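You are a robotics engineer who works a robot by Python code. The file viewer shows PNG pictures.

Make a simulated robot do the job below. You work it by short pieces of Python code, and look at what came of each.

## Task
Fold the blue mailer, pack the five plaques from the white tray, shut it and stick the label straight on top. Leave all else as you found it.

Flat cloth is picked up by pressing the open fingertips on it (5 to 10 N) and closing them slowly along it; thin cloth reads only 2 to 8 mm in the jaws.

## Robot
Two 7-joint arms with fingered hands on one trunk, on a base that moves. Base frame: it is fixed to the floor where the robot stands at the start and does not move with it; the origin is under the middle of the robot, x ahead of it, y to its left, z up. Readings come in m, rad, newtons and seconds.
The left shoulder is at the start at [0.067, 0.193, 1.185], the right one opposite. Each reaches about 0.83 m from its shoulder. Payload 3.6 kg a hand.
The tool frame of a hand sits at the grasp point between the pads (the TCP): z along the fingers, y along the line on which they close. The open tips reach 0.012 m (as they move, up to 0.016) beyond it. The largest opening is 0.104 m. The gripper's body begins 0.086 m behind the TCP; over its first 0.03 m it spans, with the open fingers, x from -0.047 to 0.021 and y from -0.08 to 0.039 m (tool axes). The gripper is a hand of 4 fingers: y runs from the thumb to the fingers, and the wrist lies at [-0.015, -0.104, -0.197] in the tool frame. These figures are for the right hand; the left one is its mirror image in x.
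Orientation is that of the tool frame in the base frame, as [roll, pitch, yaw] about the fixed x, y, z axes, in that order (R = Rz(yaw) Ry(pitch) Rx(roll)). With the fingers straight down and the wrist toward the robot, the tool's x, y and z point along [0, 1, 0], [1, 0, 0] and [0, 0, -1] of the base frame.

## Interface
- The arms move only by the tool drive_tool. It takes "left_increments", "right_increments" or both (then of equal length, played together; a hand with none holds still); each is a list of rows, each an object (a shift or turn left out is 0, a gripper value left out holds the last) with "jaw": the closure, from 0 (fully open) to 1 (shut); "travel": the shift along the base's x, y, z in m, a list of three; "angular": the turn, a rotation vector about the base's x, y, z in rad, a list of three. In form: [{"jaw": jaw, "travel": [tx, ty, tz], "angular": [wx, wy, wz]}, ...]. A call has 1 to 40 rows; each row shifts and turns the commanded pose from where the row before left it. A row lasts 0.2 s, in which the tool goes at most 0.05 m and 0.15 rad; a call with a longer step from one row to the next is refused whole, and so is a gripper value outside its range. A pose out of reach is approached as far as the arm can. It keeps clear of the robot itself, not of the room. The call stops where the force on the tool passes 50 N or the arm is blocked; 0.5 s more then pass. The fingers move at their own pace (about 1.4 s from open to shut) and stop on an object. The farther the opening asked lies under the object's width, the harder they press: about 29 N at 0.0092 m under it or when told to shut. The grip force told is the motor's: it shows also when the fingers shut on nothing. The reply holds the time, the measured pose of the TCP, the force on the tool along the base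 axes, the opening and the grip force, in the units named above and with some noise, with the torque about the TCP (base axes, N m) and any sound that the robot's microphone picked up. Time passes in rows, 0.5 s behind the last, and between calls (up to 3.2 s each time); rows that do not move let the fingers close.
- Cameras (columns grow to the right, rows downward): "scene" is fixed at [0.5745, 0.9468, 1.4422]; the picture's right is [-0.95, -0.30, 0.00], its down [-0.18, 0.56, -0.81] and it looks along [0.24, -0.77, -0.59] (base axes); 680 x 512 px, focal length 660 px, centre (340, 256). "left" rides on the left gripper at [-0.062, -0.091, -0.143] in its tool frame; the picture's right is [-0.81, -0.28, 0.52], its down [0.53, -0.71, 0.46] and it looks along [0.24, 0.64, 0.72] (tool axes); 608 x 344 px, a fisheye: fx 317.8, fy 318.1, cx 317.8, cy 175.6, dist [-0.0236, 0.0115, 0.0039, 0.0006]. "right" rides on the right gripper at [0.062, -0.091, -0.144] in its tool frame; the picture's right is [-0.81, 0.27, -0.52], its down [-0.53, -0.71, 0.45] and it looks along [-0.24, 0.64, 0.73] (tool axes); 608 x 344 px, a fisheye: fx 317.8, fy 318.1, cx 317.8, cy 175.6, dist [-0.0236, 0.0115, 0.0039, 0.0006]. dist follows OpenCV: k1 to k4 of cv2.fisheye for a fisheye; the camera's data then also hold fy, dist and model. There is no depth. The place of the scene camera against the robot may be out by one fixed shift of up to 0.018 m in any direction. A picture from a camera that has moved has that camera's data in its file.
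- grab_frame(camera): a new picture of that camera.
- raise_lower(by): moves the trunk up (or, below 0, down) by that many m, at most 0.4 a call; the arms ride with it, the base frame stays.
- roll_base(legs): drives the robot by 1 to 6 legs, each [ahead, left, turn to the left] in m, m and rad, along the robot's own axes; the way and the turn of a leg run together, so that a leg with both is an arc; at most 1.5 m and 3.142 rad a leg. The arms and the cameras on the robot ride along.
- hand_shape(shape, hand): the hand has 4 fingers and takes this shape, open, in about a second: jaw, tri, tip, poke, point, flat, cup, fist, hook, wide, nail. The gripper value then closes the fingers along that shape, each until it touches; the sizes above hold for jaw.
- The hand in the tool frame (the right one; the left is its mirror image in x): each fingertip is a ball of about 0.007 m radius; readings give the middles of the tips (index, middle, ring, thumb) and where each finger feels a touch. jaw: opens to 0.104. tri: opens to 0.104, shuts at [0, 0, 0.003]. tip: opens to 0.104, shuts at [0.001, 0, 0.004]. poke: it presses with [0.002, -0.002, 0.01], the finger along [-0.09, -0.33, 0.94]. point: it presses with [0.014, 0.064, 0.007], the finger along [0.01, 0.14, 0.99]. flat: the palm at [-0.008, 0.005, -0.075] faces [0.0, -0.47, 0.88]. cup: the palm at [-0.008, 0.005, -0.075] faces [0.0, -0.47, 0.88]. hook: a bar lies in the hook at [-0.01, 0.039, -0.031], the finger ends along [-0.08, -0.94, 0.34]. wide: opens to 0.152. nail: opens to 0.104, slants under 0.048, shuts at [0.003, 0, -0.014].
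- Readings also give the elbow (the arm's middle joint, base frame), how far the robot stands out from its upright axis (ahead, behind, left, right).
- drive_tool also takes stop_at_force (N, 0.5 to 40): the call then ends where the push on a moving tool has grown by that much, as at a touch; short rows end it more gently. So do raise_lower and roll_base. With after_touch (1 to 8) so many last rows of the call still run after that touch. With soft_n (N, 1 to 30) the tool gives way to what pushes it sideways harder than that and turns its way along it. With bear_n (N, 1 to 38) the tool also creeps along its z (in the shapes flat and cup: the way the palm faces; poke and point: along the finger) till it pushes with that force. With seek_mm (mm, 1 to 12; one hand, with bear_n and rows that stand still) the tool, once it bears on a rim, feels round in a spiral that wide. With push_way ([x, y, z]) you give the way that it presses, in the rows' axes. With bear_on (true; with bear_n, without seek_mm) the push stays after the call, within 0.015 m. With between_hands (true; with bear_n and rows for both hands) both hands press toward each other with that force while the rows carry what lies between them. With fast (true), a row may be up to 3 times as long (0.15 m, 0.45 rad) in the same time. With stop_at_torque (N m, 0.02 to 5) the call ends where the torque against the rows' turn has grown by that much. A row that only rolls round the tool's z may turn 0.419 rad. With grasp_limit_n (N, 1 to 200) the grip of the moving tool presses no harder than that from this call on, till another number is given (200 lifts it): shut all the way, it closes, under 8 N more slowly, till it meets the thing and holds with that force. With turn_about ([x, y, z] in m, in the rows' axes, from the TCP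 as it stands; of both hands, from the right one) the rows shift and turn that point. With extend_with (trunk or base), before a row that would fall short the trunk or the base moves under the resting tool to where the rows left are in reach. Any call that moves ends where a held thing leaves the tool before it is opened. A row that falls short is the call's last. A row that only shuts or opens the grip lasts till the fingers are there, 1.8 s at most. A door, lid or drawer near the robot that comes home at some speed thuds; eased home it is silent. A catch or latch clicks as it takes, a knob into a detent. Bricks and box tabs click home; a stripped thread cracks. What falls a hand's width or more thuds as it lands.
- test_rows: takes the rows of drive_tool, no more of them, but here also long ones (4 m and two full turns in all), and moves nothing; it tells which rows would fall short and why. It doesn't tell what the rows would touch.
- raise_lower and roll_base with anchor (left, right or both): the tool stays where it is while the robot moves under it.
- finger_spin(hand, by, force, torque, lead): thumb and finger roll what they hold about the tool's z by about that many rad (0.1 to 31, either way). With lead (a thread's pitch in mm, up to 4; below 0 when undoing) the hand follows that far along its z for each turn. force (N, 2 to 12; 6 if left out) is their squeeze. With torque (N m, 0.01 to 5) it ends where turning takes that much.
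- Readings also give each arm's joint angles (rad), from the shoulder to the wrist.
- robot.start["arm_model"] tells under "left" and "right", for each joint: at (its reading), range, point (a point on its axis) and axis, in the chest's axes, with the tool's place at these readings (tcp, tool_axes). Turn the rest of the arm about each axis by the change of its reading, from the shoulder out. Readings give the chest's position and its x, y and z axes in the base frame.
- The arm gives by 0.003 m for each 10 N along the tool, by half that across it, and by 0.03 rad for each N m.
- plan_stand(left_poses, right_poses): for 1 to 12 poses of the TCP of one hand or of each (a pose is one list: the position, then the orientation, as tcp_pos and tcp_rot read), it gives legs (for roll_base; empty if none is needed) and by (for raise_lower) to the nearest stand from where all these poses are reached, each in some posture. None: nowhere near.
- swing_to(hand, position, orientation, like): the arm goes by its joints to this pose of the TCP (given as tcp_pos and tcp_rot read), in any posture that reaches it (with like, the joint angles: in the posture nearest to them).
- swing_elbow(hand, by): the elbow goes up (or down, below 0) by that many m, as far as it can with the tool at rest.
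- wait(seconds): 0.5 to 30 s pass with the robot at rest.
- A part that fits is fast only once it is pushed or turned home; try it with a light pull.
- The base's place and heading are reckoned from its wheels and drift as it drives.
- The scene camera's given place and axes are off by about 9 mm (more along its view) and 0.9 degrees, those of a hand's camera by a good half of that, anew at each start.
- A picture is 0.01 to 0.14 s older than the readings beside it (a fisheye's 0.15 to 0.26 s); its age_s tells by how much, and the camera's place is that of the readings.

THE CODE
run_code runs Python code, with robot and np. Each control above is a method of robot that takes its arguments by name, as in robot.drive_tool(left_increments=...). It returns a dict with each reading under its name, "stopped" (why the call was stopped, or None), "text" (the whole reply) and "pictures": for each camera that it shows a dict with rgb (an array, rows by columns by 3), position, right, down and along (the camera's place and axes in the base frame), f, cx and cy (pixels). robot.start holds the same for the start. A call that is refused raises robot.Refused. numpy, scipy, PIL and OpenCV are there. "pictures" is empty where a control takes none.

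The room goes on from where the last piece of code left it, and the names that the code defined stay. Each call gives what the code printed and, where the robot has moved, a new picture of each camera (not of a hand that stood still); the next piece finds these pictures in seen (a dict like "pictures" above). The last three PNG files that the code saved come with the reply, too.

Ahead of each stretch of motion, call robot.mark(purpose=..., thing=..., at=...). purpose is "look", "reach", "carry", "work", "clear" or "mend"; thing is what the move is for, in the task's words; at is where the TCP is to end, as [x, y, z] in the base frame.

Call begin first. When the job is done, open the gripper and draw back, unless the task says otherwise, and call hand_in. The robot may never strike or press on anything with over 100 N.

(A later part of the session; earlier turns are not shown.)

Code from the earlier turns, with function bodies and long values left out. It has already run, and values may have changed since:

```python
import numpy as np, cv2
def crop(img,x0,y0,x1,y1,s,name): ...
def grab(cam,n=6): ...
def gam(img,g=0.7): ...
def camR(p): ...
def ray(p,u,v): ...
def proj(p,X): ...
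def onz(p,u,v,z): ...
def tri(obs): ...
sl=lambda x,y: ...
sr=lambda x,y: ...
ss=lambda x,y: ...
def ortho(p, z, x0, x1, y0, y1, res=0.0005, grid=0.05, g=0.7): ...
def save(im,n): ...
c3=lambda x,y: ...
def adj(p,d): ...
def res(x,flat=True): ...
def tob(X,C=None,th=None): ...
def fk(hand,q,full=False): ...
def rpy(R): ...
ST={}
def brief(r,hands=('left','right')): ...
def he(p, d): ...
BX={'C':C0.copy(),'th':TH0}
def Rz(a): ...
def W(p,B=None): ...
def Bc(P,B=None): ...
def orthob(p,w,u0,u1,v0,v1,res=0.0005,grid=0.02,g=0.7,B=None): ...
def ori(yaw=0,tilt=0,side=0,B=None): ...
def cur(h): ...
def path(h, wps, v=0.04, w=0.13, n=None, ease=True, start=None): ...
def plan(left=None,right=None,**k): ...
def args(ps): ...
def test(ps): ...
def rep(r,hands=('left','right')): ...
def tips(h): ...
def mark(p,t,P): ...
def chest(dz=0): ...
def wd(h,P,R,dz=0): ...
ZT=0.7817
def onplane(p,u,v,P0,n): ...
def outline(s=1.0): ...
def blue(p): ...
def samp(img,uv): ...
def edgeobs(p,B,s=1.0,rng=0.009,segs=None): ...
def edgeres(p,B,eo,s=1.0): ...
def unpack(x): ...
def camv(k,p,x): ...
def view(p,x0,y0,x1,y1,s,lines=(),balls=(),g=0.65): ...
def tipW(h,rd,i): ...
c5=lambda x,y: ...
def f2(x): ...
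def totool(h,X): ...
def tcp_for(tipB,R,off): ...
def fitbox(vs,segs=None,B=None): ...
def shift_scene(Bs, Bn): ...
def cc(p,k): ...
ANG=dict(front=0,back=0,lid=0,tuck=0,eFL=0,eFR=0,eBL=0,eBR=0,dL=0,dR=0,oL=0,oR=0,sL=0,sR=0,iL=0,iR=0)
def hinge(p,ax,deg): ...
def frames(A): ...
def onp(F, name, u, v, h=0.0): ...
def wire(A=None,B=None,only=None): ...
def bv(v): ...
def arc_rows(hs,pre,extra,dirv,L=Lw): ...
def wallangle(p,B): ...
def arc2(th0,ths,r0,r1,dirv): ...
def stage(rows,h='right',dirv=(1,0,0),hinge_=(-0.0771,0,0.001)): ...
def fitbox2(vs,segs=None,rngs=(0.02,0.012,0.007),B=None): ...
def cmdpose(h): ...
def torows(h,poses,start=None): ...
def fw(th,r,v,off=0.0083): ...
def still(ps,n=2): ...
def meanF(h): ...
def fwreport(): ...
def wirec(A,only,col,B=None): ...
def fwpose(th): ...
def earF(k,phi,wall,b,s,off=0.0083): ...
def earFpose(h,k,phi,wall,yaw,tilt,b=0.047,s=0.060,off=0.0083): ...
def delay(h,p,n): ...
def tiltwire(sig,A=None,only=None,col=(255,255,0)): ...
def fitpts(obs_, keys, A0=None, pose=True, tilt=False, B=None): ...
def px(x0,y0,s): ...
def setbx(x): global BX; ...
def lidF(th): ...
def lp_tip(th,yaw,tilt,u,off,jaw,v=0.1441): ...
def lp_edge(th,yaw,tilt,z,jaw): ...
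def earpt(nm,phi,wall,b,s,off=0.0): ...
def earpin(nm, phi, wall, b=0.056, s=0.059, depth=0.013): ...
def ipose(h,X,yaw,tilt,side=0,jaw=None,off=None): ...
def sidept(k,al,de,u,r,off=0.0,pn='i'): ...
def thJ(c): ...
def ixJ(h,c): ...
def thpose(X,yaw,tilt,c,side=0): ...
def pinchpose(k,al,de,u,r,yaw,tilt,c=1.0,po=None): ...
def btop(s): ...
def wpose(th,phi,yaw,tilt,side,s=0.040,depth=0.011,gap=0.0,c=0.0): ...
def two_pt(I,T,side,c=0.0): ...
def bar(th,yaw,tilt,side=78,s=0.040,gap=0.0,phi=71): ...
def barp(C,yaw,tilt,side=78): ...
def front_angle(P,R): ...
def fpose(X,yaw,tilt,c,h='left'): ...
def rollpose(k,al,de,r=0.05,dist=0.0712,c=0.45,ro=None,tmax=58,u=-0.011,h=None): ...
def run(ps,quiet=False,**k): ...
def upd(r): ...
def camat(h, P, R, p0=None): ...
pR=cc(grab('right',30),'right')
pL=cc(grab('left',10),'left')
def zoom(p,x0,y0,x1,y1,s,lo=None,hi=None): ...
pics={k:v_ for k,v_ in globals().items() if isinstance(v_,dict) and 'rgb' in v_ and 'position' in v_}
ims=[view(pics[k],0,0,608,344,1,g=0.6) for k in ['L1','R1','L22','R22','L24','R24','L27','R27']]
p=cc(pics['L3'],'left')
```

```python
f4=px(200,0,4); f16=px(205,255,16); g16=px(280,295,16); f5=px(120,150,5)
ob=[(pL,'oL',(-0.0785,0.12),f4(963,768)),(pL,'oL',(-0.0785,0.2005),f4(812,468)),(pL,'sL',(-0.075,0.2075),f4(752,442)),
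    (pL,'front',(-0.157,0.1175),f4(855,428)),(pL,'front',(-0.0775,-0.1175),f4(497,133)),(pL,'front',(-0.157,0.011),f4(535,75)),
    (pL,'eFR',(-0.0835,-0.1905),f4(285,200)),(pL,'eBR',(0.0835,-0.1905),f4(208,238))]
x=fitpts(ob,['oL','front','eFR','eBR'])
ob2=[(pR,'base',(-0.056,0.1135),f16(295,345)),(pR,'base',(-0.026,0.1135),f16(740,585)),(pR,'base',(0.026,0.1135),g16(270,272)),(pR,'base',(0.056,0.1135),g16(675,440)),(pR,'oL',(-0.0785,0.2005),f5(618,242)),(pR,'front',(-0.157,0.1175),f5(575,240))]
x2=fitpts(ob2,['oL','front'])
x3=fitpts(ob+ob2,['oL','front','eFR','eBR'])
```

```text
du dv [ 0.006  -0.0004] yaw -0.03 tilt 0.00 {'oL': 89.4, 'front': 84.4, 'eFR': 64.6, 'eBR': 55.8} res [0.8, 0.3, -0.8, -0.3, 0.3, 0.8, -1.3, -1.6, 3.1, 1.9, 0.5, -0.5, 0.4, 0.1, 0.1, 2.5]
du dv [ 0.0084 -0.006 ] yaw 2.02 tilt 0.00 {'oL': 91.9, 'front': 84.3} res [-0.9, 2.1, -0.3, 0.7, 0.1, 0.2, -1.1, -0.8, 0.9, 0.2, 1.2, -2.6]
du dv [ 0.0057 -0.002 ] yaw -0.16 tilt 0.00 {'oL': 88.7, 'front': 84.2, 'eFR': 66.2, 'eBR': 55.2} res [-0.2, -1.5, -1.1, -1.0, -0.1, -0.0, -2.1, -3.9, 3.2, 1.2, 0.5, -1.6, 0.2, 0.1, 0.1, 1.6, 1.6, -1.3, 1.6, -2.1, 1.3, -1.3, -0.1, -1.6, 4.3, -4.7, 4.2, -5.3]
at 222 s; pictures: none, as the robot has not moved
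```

```python
setbx([0.006,-0.001,0]); ANG.update(front=84.3,back=84.3,eFR=65,eBR=56,oL=89.5)
import linecache
ks=sorted([k for k in linecache.cache if k.startswith('code')],key=lambda k:int(k[4:]))
print(ks[-30:])
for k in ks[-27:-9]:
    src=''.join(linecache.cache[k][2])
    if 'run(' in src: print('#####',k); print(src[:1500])
```

```text
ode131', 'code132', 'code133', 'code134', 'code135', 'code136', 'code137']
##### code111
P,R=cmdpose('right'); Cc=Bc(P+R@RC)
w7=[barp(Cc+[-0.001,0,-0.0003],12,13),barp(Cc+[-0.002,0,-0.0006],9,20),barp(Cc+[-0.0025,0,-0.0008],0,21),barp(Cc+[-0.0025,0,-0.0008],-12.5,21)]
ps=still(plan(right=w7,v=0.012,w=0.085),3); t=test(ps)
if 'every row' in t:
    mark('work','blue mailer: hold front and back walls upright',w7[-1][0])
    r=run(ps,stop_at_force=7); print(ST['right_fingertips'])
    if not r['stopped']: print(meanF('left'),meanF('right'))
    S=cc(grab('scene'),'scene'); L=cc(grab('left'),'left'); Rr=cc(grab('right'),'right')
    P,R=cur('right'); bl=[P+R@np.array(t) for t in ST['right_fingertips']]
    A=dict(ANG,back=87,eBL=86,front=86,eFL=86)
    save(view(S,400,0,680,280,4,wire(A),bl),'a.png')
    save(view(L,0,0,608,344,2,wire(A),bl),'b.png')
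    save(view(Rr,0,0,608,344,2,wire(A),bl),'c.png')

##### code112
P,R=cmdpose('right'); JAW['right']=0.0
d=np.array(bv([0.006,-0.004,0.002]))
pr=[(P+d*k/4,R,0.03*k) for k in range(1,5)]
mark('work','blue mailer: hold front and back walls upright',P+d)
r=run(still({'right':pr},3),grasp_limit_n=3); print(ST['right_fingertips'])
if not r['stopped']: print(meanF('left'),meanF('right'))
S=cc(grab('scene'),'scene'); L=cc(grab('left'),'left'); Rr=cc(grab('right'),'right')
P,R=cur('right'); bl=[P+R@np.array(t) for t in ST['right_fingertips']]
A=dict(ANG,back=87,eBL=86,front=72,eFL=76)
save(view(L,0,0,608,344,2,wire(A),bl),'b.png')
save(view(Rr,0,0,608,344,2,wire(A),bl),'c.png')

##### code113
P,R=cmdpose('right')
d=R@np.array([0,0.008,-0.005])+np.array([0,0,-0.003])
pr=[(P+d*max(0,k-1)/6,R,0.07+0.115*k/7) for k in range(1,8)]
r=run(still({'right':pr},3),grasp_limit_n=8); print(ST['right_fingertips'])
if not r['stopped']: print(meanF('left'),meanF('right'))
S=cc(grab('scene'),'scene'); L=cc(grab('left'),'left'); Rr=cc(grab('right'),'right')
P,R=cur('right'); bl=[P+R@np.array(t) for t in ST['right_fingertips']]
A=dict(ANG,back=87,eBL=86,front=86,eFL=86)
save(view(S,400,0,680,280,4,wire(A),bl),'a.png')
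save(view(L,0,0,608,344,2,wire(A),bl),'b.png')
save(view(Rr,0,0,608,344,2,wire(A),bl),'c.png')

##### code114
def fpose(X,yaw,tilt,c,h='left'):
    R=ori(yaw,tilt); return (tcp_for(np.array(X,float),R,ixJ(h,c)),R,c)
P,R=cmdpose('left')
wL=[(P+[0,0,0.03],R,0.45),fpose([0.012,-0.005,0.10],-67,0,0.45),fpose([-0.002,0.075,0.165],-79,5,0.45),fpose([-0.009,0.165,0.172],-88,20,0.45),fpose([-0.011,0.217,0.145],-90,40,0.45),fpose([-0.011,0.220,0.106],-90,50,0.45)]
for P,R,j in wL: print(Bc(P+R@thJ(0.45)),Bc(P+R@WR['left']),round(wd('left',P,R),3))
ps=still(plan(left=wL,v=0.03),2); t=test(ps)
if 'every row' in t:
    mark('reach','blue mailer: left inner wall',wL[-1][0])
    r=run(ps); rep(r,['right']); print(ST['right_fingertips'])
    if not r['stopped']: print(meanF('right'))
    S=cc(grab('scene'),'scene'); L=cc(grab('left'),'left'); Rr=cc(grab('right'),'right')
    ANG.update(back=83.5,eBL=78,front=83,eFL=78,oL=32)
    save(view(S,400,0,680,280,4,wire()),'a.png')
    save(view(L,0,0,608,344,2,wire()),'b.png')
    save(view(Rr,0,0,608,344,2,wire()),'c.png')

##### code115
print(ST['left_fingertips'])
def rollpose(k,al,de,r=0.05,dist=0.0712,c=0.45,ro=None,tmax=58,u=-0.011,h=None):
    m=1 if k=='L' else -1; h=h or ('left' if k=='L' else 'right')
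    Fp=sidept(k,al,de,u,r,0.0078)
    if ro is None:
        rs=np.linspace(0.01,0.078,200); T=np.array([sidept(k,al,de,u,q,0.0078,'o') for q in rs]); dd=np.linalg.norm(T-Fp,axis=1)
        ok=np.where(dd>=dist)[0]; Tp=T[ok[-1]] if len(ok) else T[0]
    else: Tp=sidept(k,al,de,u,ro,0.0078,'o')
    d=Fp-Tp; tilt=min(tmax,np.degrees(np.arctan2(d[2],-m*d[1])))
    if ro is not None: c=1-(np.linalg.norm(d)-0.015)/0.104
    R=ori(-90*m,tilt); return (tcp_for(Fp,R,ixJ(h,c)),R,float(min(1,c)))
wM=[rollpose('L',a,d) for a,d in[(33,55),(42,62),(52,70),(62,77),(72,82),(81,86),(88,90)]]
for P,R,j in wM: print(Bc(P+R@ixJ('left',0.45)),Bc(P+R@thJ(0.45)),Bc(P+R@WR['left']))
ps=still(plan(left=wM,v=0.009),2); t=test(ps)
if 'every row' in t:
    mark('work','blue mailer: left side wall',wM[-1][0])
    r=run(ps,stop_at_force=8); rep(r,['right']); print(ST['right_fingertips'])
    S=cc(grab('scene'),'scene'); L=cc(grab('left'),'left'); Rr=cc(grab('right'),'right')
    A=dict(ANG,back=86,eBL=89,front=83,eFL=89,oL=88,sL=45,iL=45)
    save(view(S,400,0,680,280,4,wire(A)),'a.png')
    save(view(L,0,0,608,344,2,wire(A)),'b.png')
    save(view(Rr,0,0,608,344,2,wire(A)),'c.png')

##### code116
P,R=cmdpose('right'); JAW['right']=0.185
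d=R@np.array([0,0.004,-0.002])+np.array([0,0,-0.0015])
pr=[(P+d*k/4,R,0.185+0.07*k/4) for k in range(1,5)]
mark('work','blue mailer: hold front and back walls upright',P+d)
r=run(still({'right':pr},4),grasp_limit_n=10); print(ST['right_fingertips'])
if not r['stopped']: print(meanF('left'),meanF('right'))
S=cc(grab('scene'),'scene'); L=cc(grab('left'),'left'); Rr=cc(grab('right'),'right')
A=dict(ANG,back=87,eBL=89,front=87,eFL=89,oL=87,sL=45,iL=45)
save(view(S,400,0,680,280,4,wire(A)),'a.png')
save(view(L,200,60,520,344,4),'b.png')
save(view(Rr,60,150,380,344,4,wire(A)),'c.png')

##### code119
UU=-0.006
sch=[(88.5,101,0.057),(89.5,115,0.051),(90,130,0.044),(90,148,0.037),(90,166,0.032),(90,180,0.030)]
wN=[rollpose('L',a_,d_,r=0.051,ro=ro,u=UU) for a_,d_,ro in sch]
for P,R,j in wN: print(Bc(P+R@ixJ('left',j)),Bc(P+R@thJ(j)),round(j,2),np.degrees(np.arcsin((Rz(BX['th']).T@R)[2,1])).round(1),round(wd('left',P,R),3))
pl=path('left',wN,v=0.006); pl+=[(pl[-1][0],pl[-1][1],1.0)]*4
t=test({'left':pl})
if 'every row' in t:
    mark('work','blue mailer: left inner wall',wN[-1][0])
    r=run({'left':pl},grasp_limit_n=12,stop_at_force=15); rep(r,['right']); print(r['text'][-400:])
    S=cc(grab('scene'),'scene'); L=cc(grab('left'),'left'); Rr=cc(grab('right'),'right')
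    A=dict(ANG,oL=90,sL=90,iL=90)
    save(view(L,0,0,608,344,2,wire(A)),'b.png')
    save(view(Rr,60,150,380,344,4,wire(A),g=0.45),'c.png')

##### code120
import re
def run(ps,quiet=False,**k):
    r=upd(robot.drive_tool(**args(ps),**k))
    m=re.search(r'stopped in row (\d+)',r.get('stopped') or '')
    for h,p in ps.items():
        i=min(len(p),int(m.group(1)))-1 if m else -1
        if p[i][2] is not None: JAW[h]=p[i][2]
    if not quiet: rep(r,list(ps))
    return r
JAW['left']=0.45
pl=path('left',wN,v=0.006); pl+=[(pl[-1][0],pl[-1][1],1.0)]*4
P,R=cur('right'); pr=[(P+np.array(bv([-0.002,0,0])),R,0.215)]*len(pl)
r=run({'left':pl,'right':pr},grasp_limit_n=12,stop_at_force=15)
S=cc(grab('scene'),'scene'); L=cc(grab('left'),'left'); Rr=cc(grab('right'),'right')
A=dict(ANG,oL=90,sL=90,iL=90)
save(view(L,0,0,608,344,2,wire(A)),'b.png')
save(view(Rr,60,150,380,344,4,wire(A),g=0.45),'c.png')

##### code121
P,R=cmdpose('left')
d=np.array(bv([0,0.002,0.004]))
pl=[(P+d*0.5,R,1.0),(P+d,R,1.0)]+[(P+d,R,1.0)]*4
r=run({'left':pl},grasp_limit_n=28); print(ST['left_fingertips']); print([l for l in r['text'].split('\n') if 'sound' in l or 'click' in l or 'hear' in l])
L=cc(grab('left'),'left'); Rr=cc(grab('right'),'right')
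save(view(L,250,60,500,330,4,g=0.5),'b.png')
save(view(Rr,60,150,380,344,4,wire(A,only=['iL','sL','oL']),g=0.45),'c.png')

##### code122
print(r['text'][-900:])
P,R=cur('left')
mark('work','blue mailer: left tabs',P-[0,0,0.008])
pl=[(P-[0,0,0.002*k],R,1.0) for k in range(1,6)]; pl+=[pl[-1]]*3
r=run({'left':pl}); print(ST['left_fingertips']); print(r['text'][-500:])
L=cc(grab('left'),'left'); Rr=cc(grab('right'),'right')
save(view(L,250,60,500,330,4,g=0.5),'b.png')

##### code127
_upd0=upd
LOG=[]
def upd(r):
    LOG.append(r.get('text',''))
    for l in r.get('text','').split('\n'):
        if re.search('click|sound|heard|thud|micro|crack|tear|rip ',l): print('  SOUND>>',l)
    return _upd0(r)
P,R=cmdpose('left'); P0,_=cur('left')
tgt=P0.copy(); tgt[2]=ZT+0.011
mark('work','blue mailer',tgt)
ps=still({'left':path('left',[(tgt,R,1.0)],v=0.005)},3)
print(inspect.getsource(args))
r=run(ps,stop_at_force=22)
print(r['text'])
at 222 s; pictures: none, as the robot has not moved
```

```python
TH_=np.radians(-11)
BN={'C':BX['C'].copy(),'th':BX['th']+TH_}
PL,RL=cur('left'); PL=PL+[0,0,0.0003]; Cc=np.r_[BX['C'],0]
def turned(a): return (Cc+Rz(a)@(PL-Cc),Rz(a)@RL,1.0)
Pc,Rc=cmdpose('left')
pl=[(PL,RL,1.0)]+[turned(TH_*k) for k in [0.05,0.18,0.34,0.5,0.66,0.82,0.95,1.0]]
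Rp=ori(66,35,B=BN); ixs=np.array([0.006,0.007,0.004])
Pp=W([-0.066,0.1145,0.099],BN)-Rp@ixs
Pm=W([-0.066,0.075,0.118],BN)
pr=path('right',[(Pm,ori(74,35,B=BN),1.0),(Pp,Rp,1.0)],n=len(pl))
for t_ in [(0.006,0.007,0.004),(-0.011,0.007,0.004),(-0.027,0.008,0),(0,-0.008,0.003)]: print(Bc(Pp+Rp@t_,BN).round(4))
print(wd('right',Pp,Rp),wd('left',*pl[-1][:2]))
ps=still({'left':pl,'right':pr},2); t=test(ps)
```

```text
[-0.066   0.1145  0.099 ]
[-0.0505  0.1076  0.099 ]
[-0.0365  0.0997  0.1029]
[-0.0657  0.1003  0.0912]
0.3109980540711068 0.4034083542436567
{'left': 11, 'right': 11} every row is in reach
left fingertips at the last pose, as now bent (base frame): [[0.558, -0.131, 0.8], [0.576, -0.135, 0.801], [0.592, -0.139, 0.805], [0.569, -0.115, 0.802]]
right fingertips at the last pose, as now bent (base frame): [[0.508, -0.113, 0.882], [0.523, -0.121, 0.884], [0.536, -0.132, 0.886], [0.505, -0.125, 0.875]]
at 222 s; pictures: scene
```

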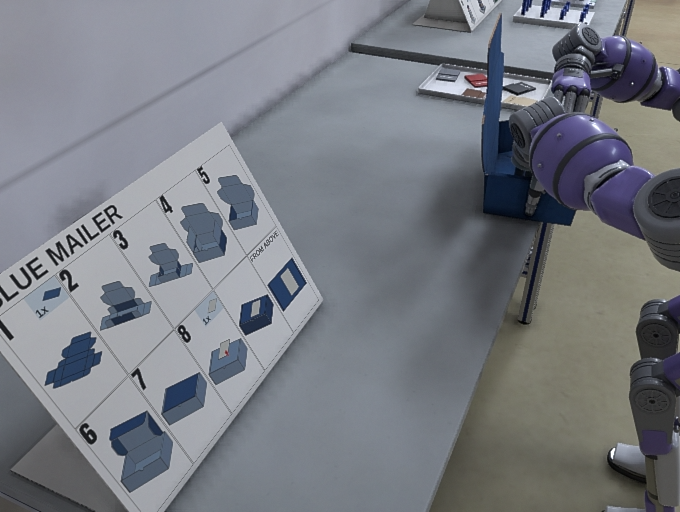

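```python
mark('work','blue mailer',pl[-1][0])
r=run(ps,quiet=True); BX=BN; rep(r)
pS=cc(grab('scene',6),'scene'); pL=cc(grab('left',6),'left'); pR=cc(grab('right',8),'right')
P,R=cur('right'); bl=[P+R@np.array(t) for t in ST['right_fingertips']]
save(view(pL,200,0,520,320,3,lines=wire(only=['oL','sL','base','front','eFR','eBR']),balls=bl,g=0.55),'a.png')
save(view(pR,140,120,420,344,4,lines=wire(only=['iL','sL']),balls=bl,g=0.5),'b.png')
```

```text
t 225.1 stopped: None
  left box [-0.0071  0.1173  0.024 ] F [-2.9  0.7  7.8] M [-0.05  0.07  0.11] w 0.0089 gf 28.0
    tips [[-0.0148, 0.1067, 0.0205], [0.0041, 0.1091, 0.0221], [0.0203, 0.1069, 0.025], [-0.0092, 0.1272, 0.0226]]
  right box [-0.0628  0.1068  0.0984] F [-0.7 -0.   1.2] M [-0.04 -0.02 -0.01] w 0.0 gf 11.8
    tips [[-0.0665, 0.1133, 0.0969], [-0.0506, 0.1072, 0.0976], [-0.0357, 0.0989, 0.1011], [-0.0631, 0.103, 0.0918]]
  * left_mean force [-2.41, 1.1, 8.7]
  * left_touch [[-0.0088, 0.0059, 0.0022], [0.0109, 0.0039, 0.0021], None, [-0.0017, -0.004, 0.0012]]
  * right_mean force [-0.02, 0.09, 0.01]
  * right_touch [None, None, [-0.0368, 0.0189, -0.0072], None]
  * left joints allow a turn about the tool's z of [2.793, -1.396]
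  * right joints allow a turn about the tool's z of [0.175, -5.236]
at 226 s; pictures: scene, right, left, a.png, b.png
```

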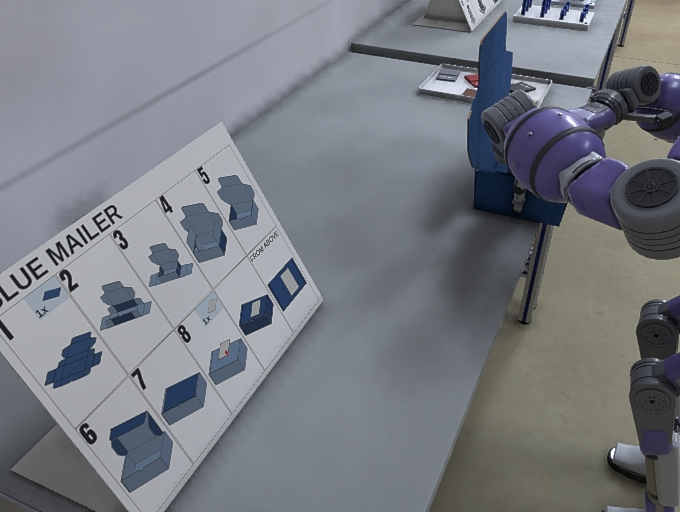

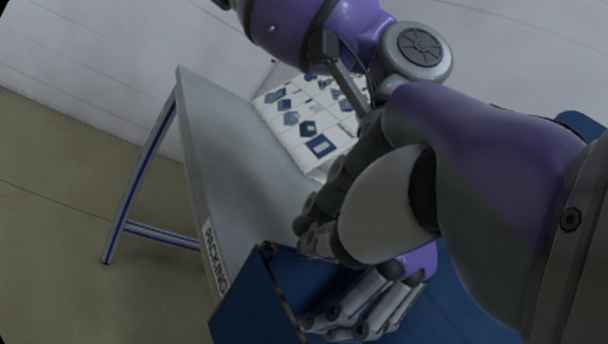

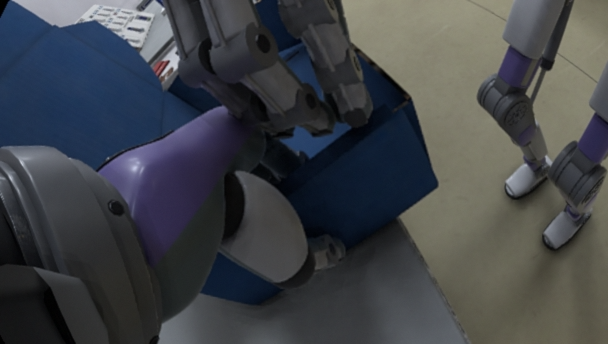

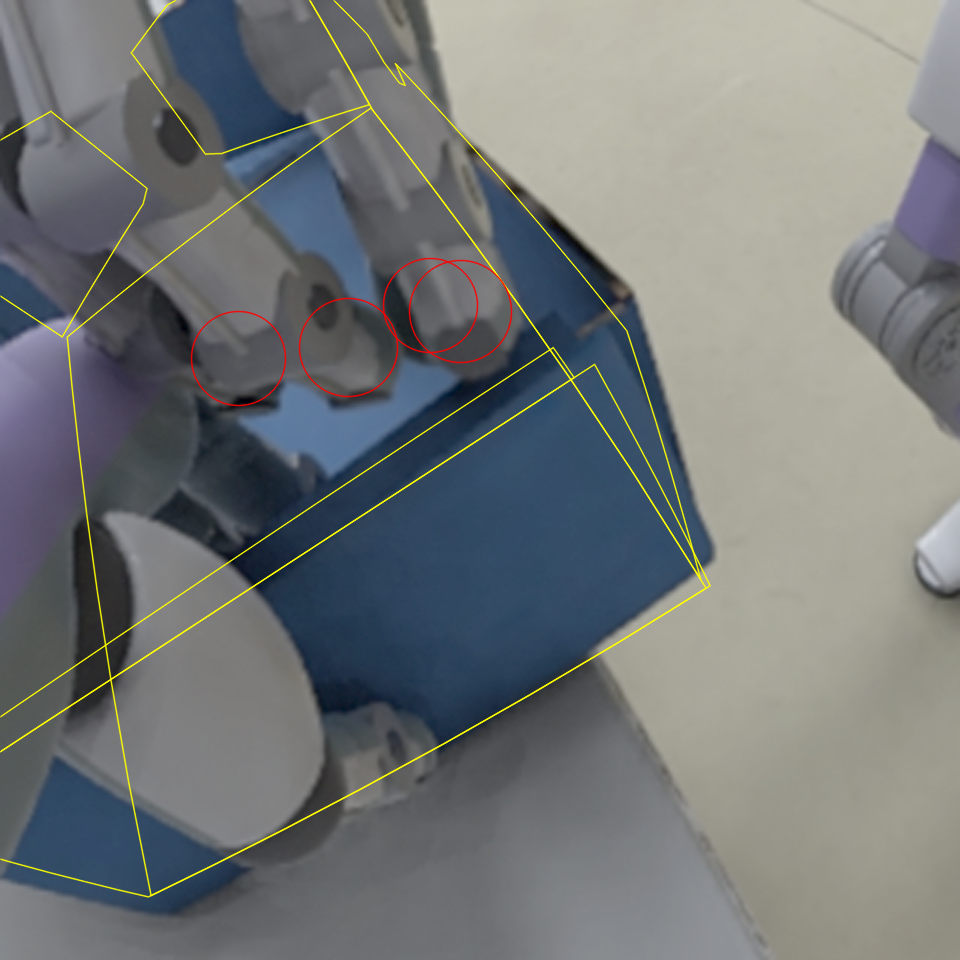

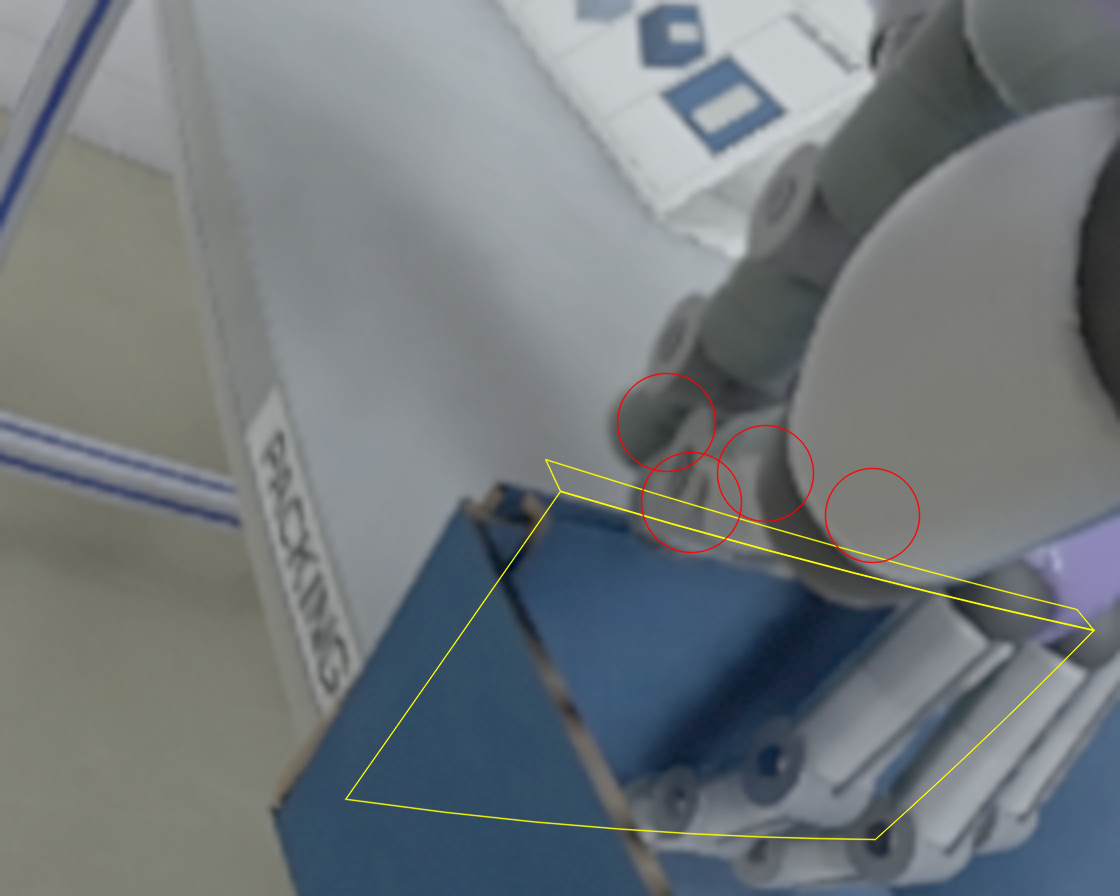

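```python
f3=px(200,0,3); f4=px(140,120,4)
ob=[(pL,'oL',(-0.0785,0.12),f3(713,557)),(pL,'oL',(-0.0785,0.2005),f3(597,337)),(pL,'sL',(-0.075,0.2075),f3(553,312)),(pL,'front',(-0.157,0.1175),f3(630,293)),(pL,'oL',(0.0785,0.12),f3(172,912))]
x=fitpts(ob,['oL','front'])
ob2=[(pR,'oL',(-0.0785,0.2005),f4(500,487)),(pR,'front',(-0.157,0.1175),f4(467,505)),(pR,'front',(-0.0775,0.1175),f4(277,805))]
x2=fitpts(ob+ob2,['oL','front'])
print(Bc(cur('left')[0]), ST['left_fingertips'])
```

```text
du dv [0.0053 0.0008] yaw 4.30 tilt -0.00 {'oL': 89.3, 'front': 83.7} res [-0.5, 0.3, 0.5, -2.6, 0.9, 1.6, 0.0, 0.0, -2.7, 0.7]
du dv [0.0054 0.0007] yaw 4.57 tilt 0.00 {'oL': 89.4, 'front': 83.8} res [-0.2, -0.6, 0.8, -3.8, 1.3, 0.5, 0.2, -1.1, -2.1, 0.8, 3.8, -3.6, 1.7, -4.7, 2.1, 2.3]
[-0.0071  0.1173  0.024 ] [[-0.0077, 0.0107, 0.0033], [0.0112, 0.0083, 0.0017], [0.0274, 0.0105, -0.0014], [-0.002, -0.0098, 0.0016]]
at 226 s; pictures: none, as the robot has not moved
```

```python
setbx([0.0053,0.0008,4.4]); print(tips('right'),tips('left'))
P,R=cur('right'); ti=tips('right')[0]
d=np.array([-0.067,0.1135,0.094])-ti
P1=P+np.array(bv(d)); P2=P1-[0,0,0.016]
pr=path('right',[(P1,R,1.0)],n=2)+path('right',[(P2,R,1.0)],n=6,ease=False,start=(P1,R))
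mark('work','blue mailer: left tabs',P2)
r=run(still({'right':pr},2),stop_at_force=16,grasp_limit_n=28); rep(r,['left'])
```

```text
{'C': array([ 0.5564, -0.2403]), 'th': np.float64(-0.11255234136726515)} -6.448774134659999
[[-0.063   0.1177  0.0969]
 [-0.0476  0.1104  0.0976]
 [-0.0334  0.1009  0.1011]
 [-0.0604  0.1071  0.0918]] [[-0.0119  0.1071  0.0205]
 [ 0.0071  0.1081  0.0221]
 [ 0.0231  0.1046  0.025 ]
 [-0.0047  0.1271  0.0226]]
t 229.0 stopped: None
  right box [-0.0662  0.1069  0.0851] F [-0.8 -1.6 13.7] M [ 0.08 -0.    0.01] w 0.0 gf 4.7
    tips [[-0.0692, 0.1165, 0.0838], [-0.0543, 0.1052, 0.0832], [-0.0421, 0.0924, 0.084], [-0.0649, 0.1077, 0.0845]]
  * left_mean force [-1.41, -0.12, 7.93]
  * left_touch [[-0.0073, 0.0064, 0.0025], [0.0109, 0.0048, 0.0027], [0.0268, 0.0034, -0.0022], [0.0001, -0.0041, 0.0006]]
  * right_mean force [-1.22, -1.59, 13.5]
  * right_touch [[0.006, 0.0017, 0.0058], None, None, None]
  * right joints allow a turn about the tool's z of [0.349, -5.236]
t 229.0 stopped: None
  left box [-0.004   0.1154  0.0226] F [-1.8  0.9  8. ] M [-0.07 -0.04  0.03] w 0.008 gf 28.1
    tips [[-0.0125, 0.1053, 0.0191], [0.0063, 0.1052, 0.0197], [0.0225, 0.1029, 0.0237], [-0.0037, 0.1243, 0.0221]]
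  * left_mean force [-1.41, -0.12, 7.93]
  * left_touch [[-0.0073, 0.0064, 0.0025], [0.0109, 0.0048, 0.0027], [0.0268, 0.0034, -0.0022], [0.0001, -0.0041, 0.0006]]
  * right_mean force [-1.22, -1.59, 13.5]
  * right_touch [[0.006, 0.0017, 0.0058], None, None, None]
  * right joints allow a turn about the tool's z of [0.349, -5.236]
at 229 s; pictures: scene, right
```

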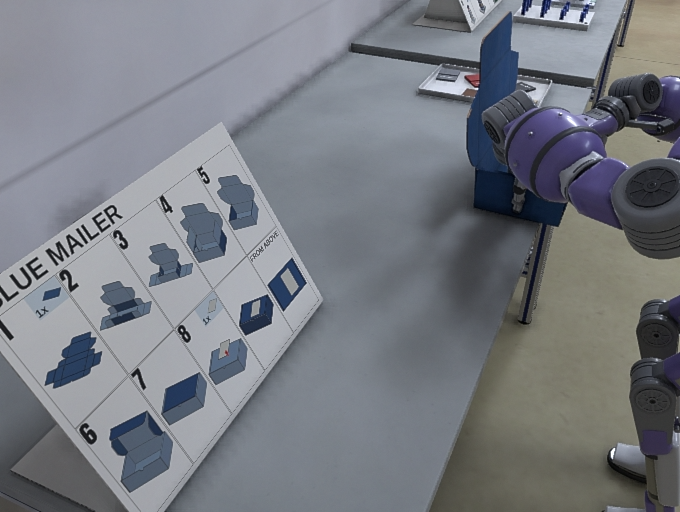

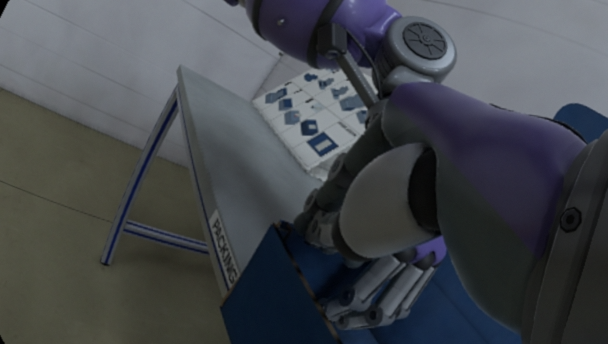

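```python
pL=cc(grab('left',16),'left'); pR=cc(grab('right',24),'right'); pS=cc(grab('scene',12),'scene')
save(zoom(pL,330,60,450,200,7),'a.png')
save(zoom(pR,250,200,350,300,10),'b.png')
save(zoom(pS,460,150,580,240,9),'c.png')
P,R=cur('right'); print(Bc(P+R@np.array(ST['right_touch'][0])))
```

```text
[-0.0692  0.114   0.0814]
at 229 s; pictures: a.png, b.png, c.png
```

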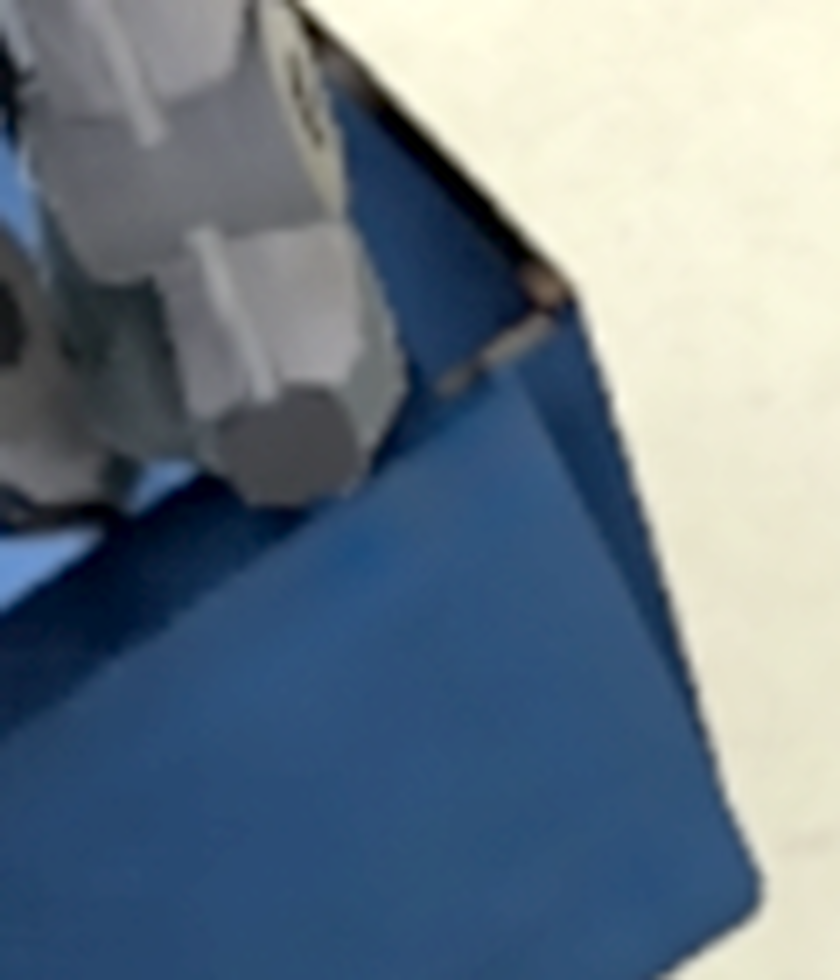

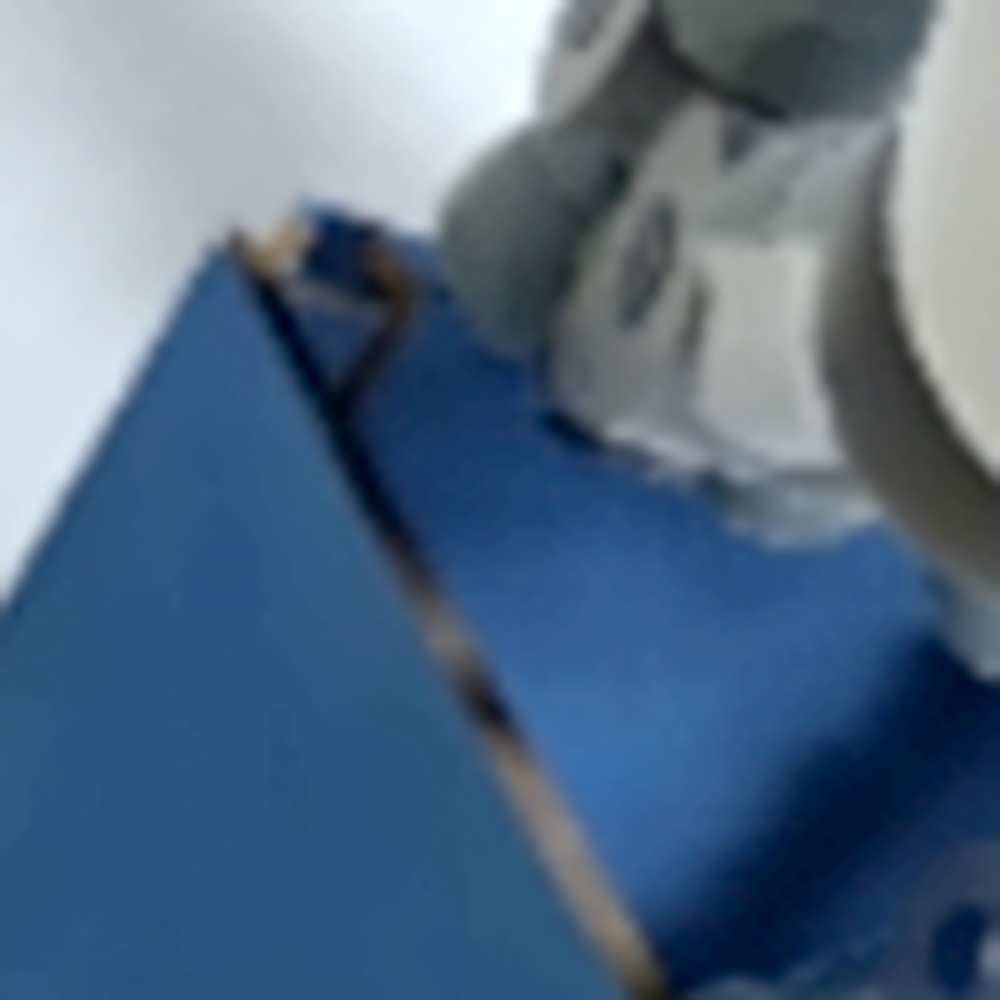

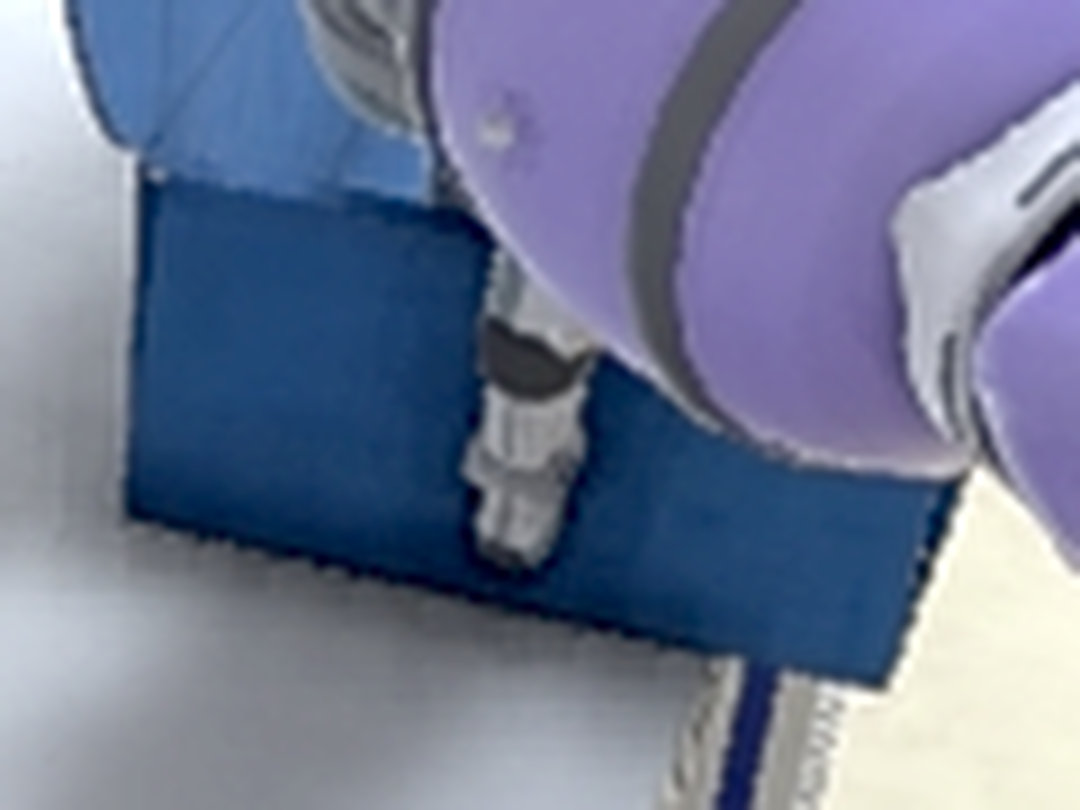

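```python
PL,RL=cur('left'); PL=PL+[0,0,0.0015]; Cc=np.r_[BX['C'],0]; TH_=np.radians(-3)
def turned(k): return (Cc+Rz(TH_*k)@(PL-Cc)+np.array(bv([-0.004*k,0,0])),Rz(TH_*k)@RL,1.0)
Pc,Rc=cmdpose('left')
pl=[(Pc,Rc,1.0),((PL+Pc)/2,RL,1.0),(PL,RL,1.0)]+[turned(k) for k in [0.15,0.4,0.65,0.88,1.0]]
P,R=cmdpose('right')
Pv=W([-0.045,0.02,0.125]); Rv=ori(84,33)
pr=path('right',[(P+np.array(bv([-0.003,-0.006,0.022])),R,0.97),(Pv,Rv,0.75)],n=len(pl),start=(P,R))
mark('work','blue mailer',pl[-1][0])
r=run(still({'left':pl,'right':pr},3))
pL=cc(grab('left',6),'left'); pR=cc(grab('right',20),'right')
save(view(pL,200,0,520,320,3,lines=wire(only=['oL','sL','base','front','eFR','eBR']),g=0.55),'a.png')
save(view(pR,150,170,380,344,5,g=0.5),'b.png')
```

```text
t 232.0 stopped: None
  left box [-0.0001  0.1173  0.0251] F [0.3 0.  0.2] M [-0.08  0.03  0.05] w 0.0092 gf 27.9
    tips [[-0.0091, 0.1077, 0.0216], [0.0095, 0.1064, 0.022], [0.0252, 0.1038, 0.0264], [0.0007, 0.1262, 0.0246]]
  right box [-0.0468  0.0194  0.1224] F [ 0.4  0.7 -0.8] M [-0.05 -0.01  0.01] w 0.0369 gf 0.1
    tips [[-0.05, 0.0441, 0.1337], [-0.0328, 0.0424, 0.1332], [-0.0167, 0.0386, 0.137], [-0.0495, -0.002, 0.1051]]
  * left_mean force [0.09, -0.11, -0.22]
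  * left_touch [[-0.0077, 0.0059, 0.0035], [0.0115, 0.005, 0.0017], [0.0267, 0.005, -0.0022], [0.0005, -0.0037, 0.0016]]
  * right_mean force [-0.08, -0.29, 0.1]
  * left joints allow a turn about the tool's z of [2.443, -2.269]
  * right joints allow a turn about the tool's z of [1.571, -4.538]
at 232 s; pictures: scene, right, left, a.png, b.png
```

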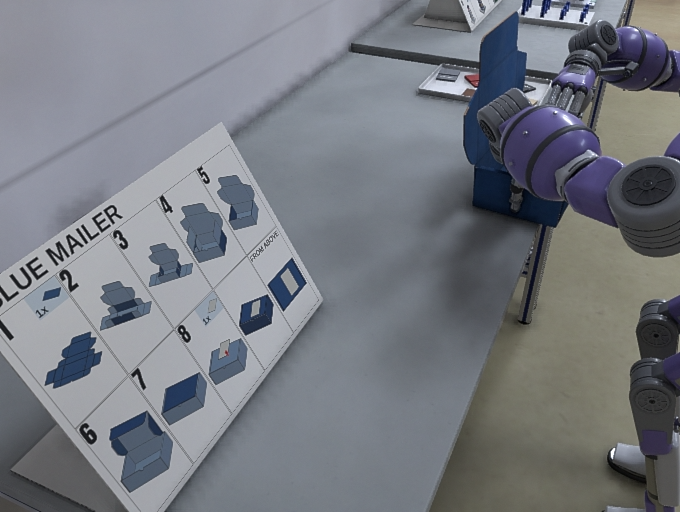

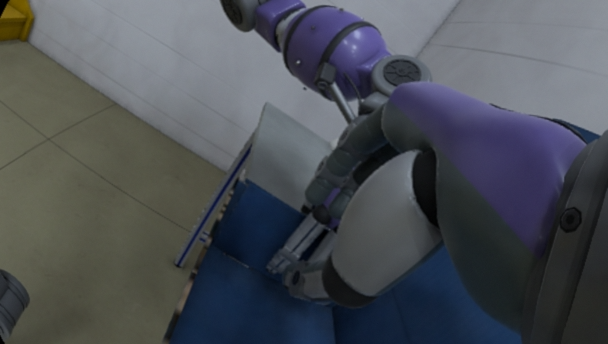

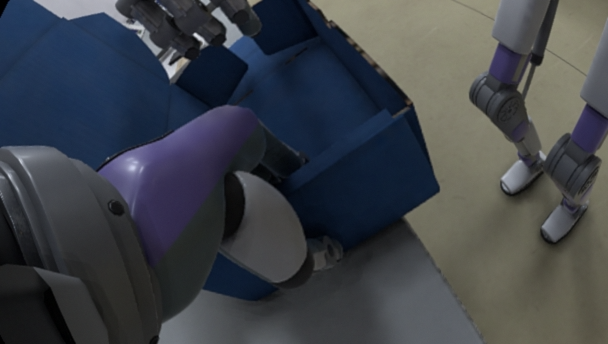

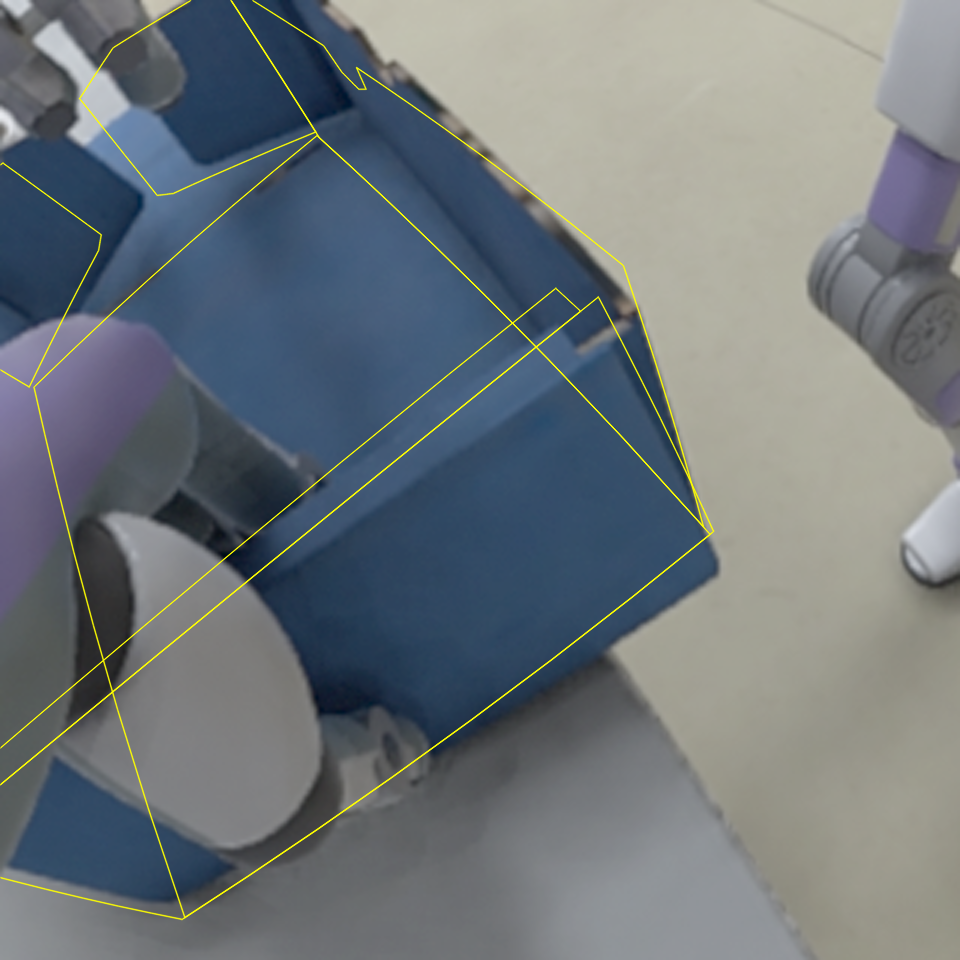

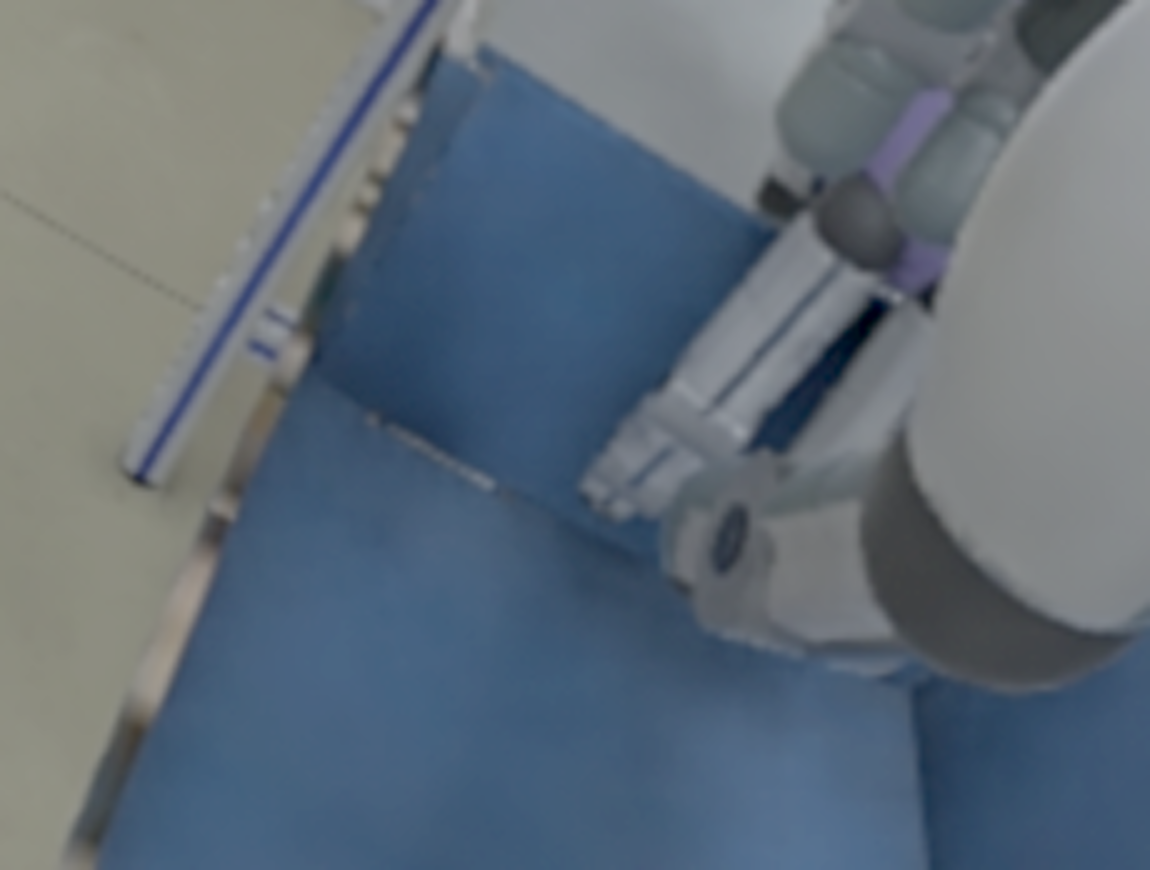

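```python
pR0=pR
P,R=cur('left')
mark('clear','blue mailer',P+[0,0,0.003])
pl=[(P,R,0.93),(P+[0,0,0.001],R,0.82),(P+[0,0,0.003],R,0.7)]
r=run(still({'left':pl},2))
pL=cc(grab('left',6),'left'); pR=cc(grab('right',24),'right')
save(np.hstack([zoom(pR0,195,215,285,305,7),zoom(pR,195,215,285,305,7)]),'a.png')
save(view(pL,200,0,520,320,3,g=0.55),'b.png')
```

```text
t 233.5 stopped: None
  left box [0.0003 0.1167 0.0292] F [0.6 0.2 0. ] M [-0.01 -0.02  0.  ] w 0.0319 gf 0.0
    tips [[-0.0087, 0.0949, 0.0243], [0.0079, 0.0938, 0.0249], [0.024, 0.0904, 0.0291], [0.0025, 0.1394, 0.028]]
  * left_mean force [0.34, 0.08, 0.3]
  * right_mean force [0.13, 0.12, 0.23]
  * left joints allow a turn about the tool's z of [2.443, -2.269]
at 234 s; pictures: scene, left, a.png, b.png
```

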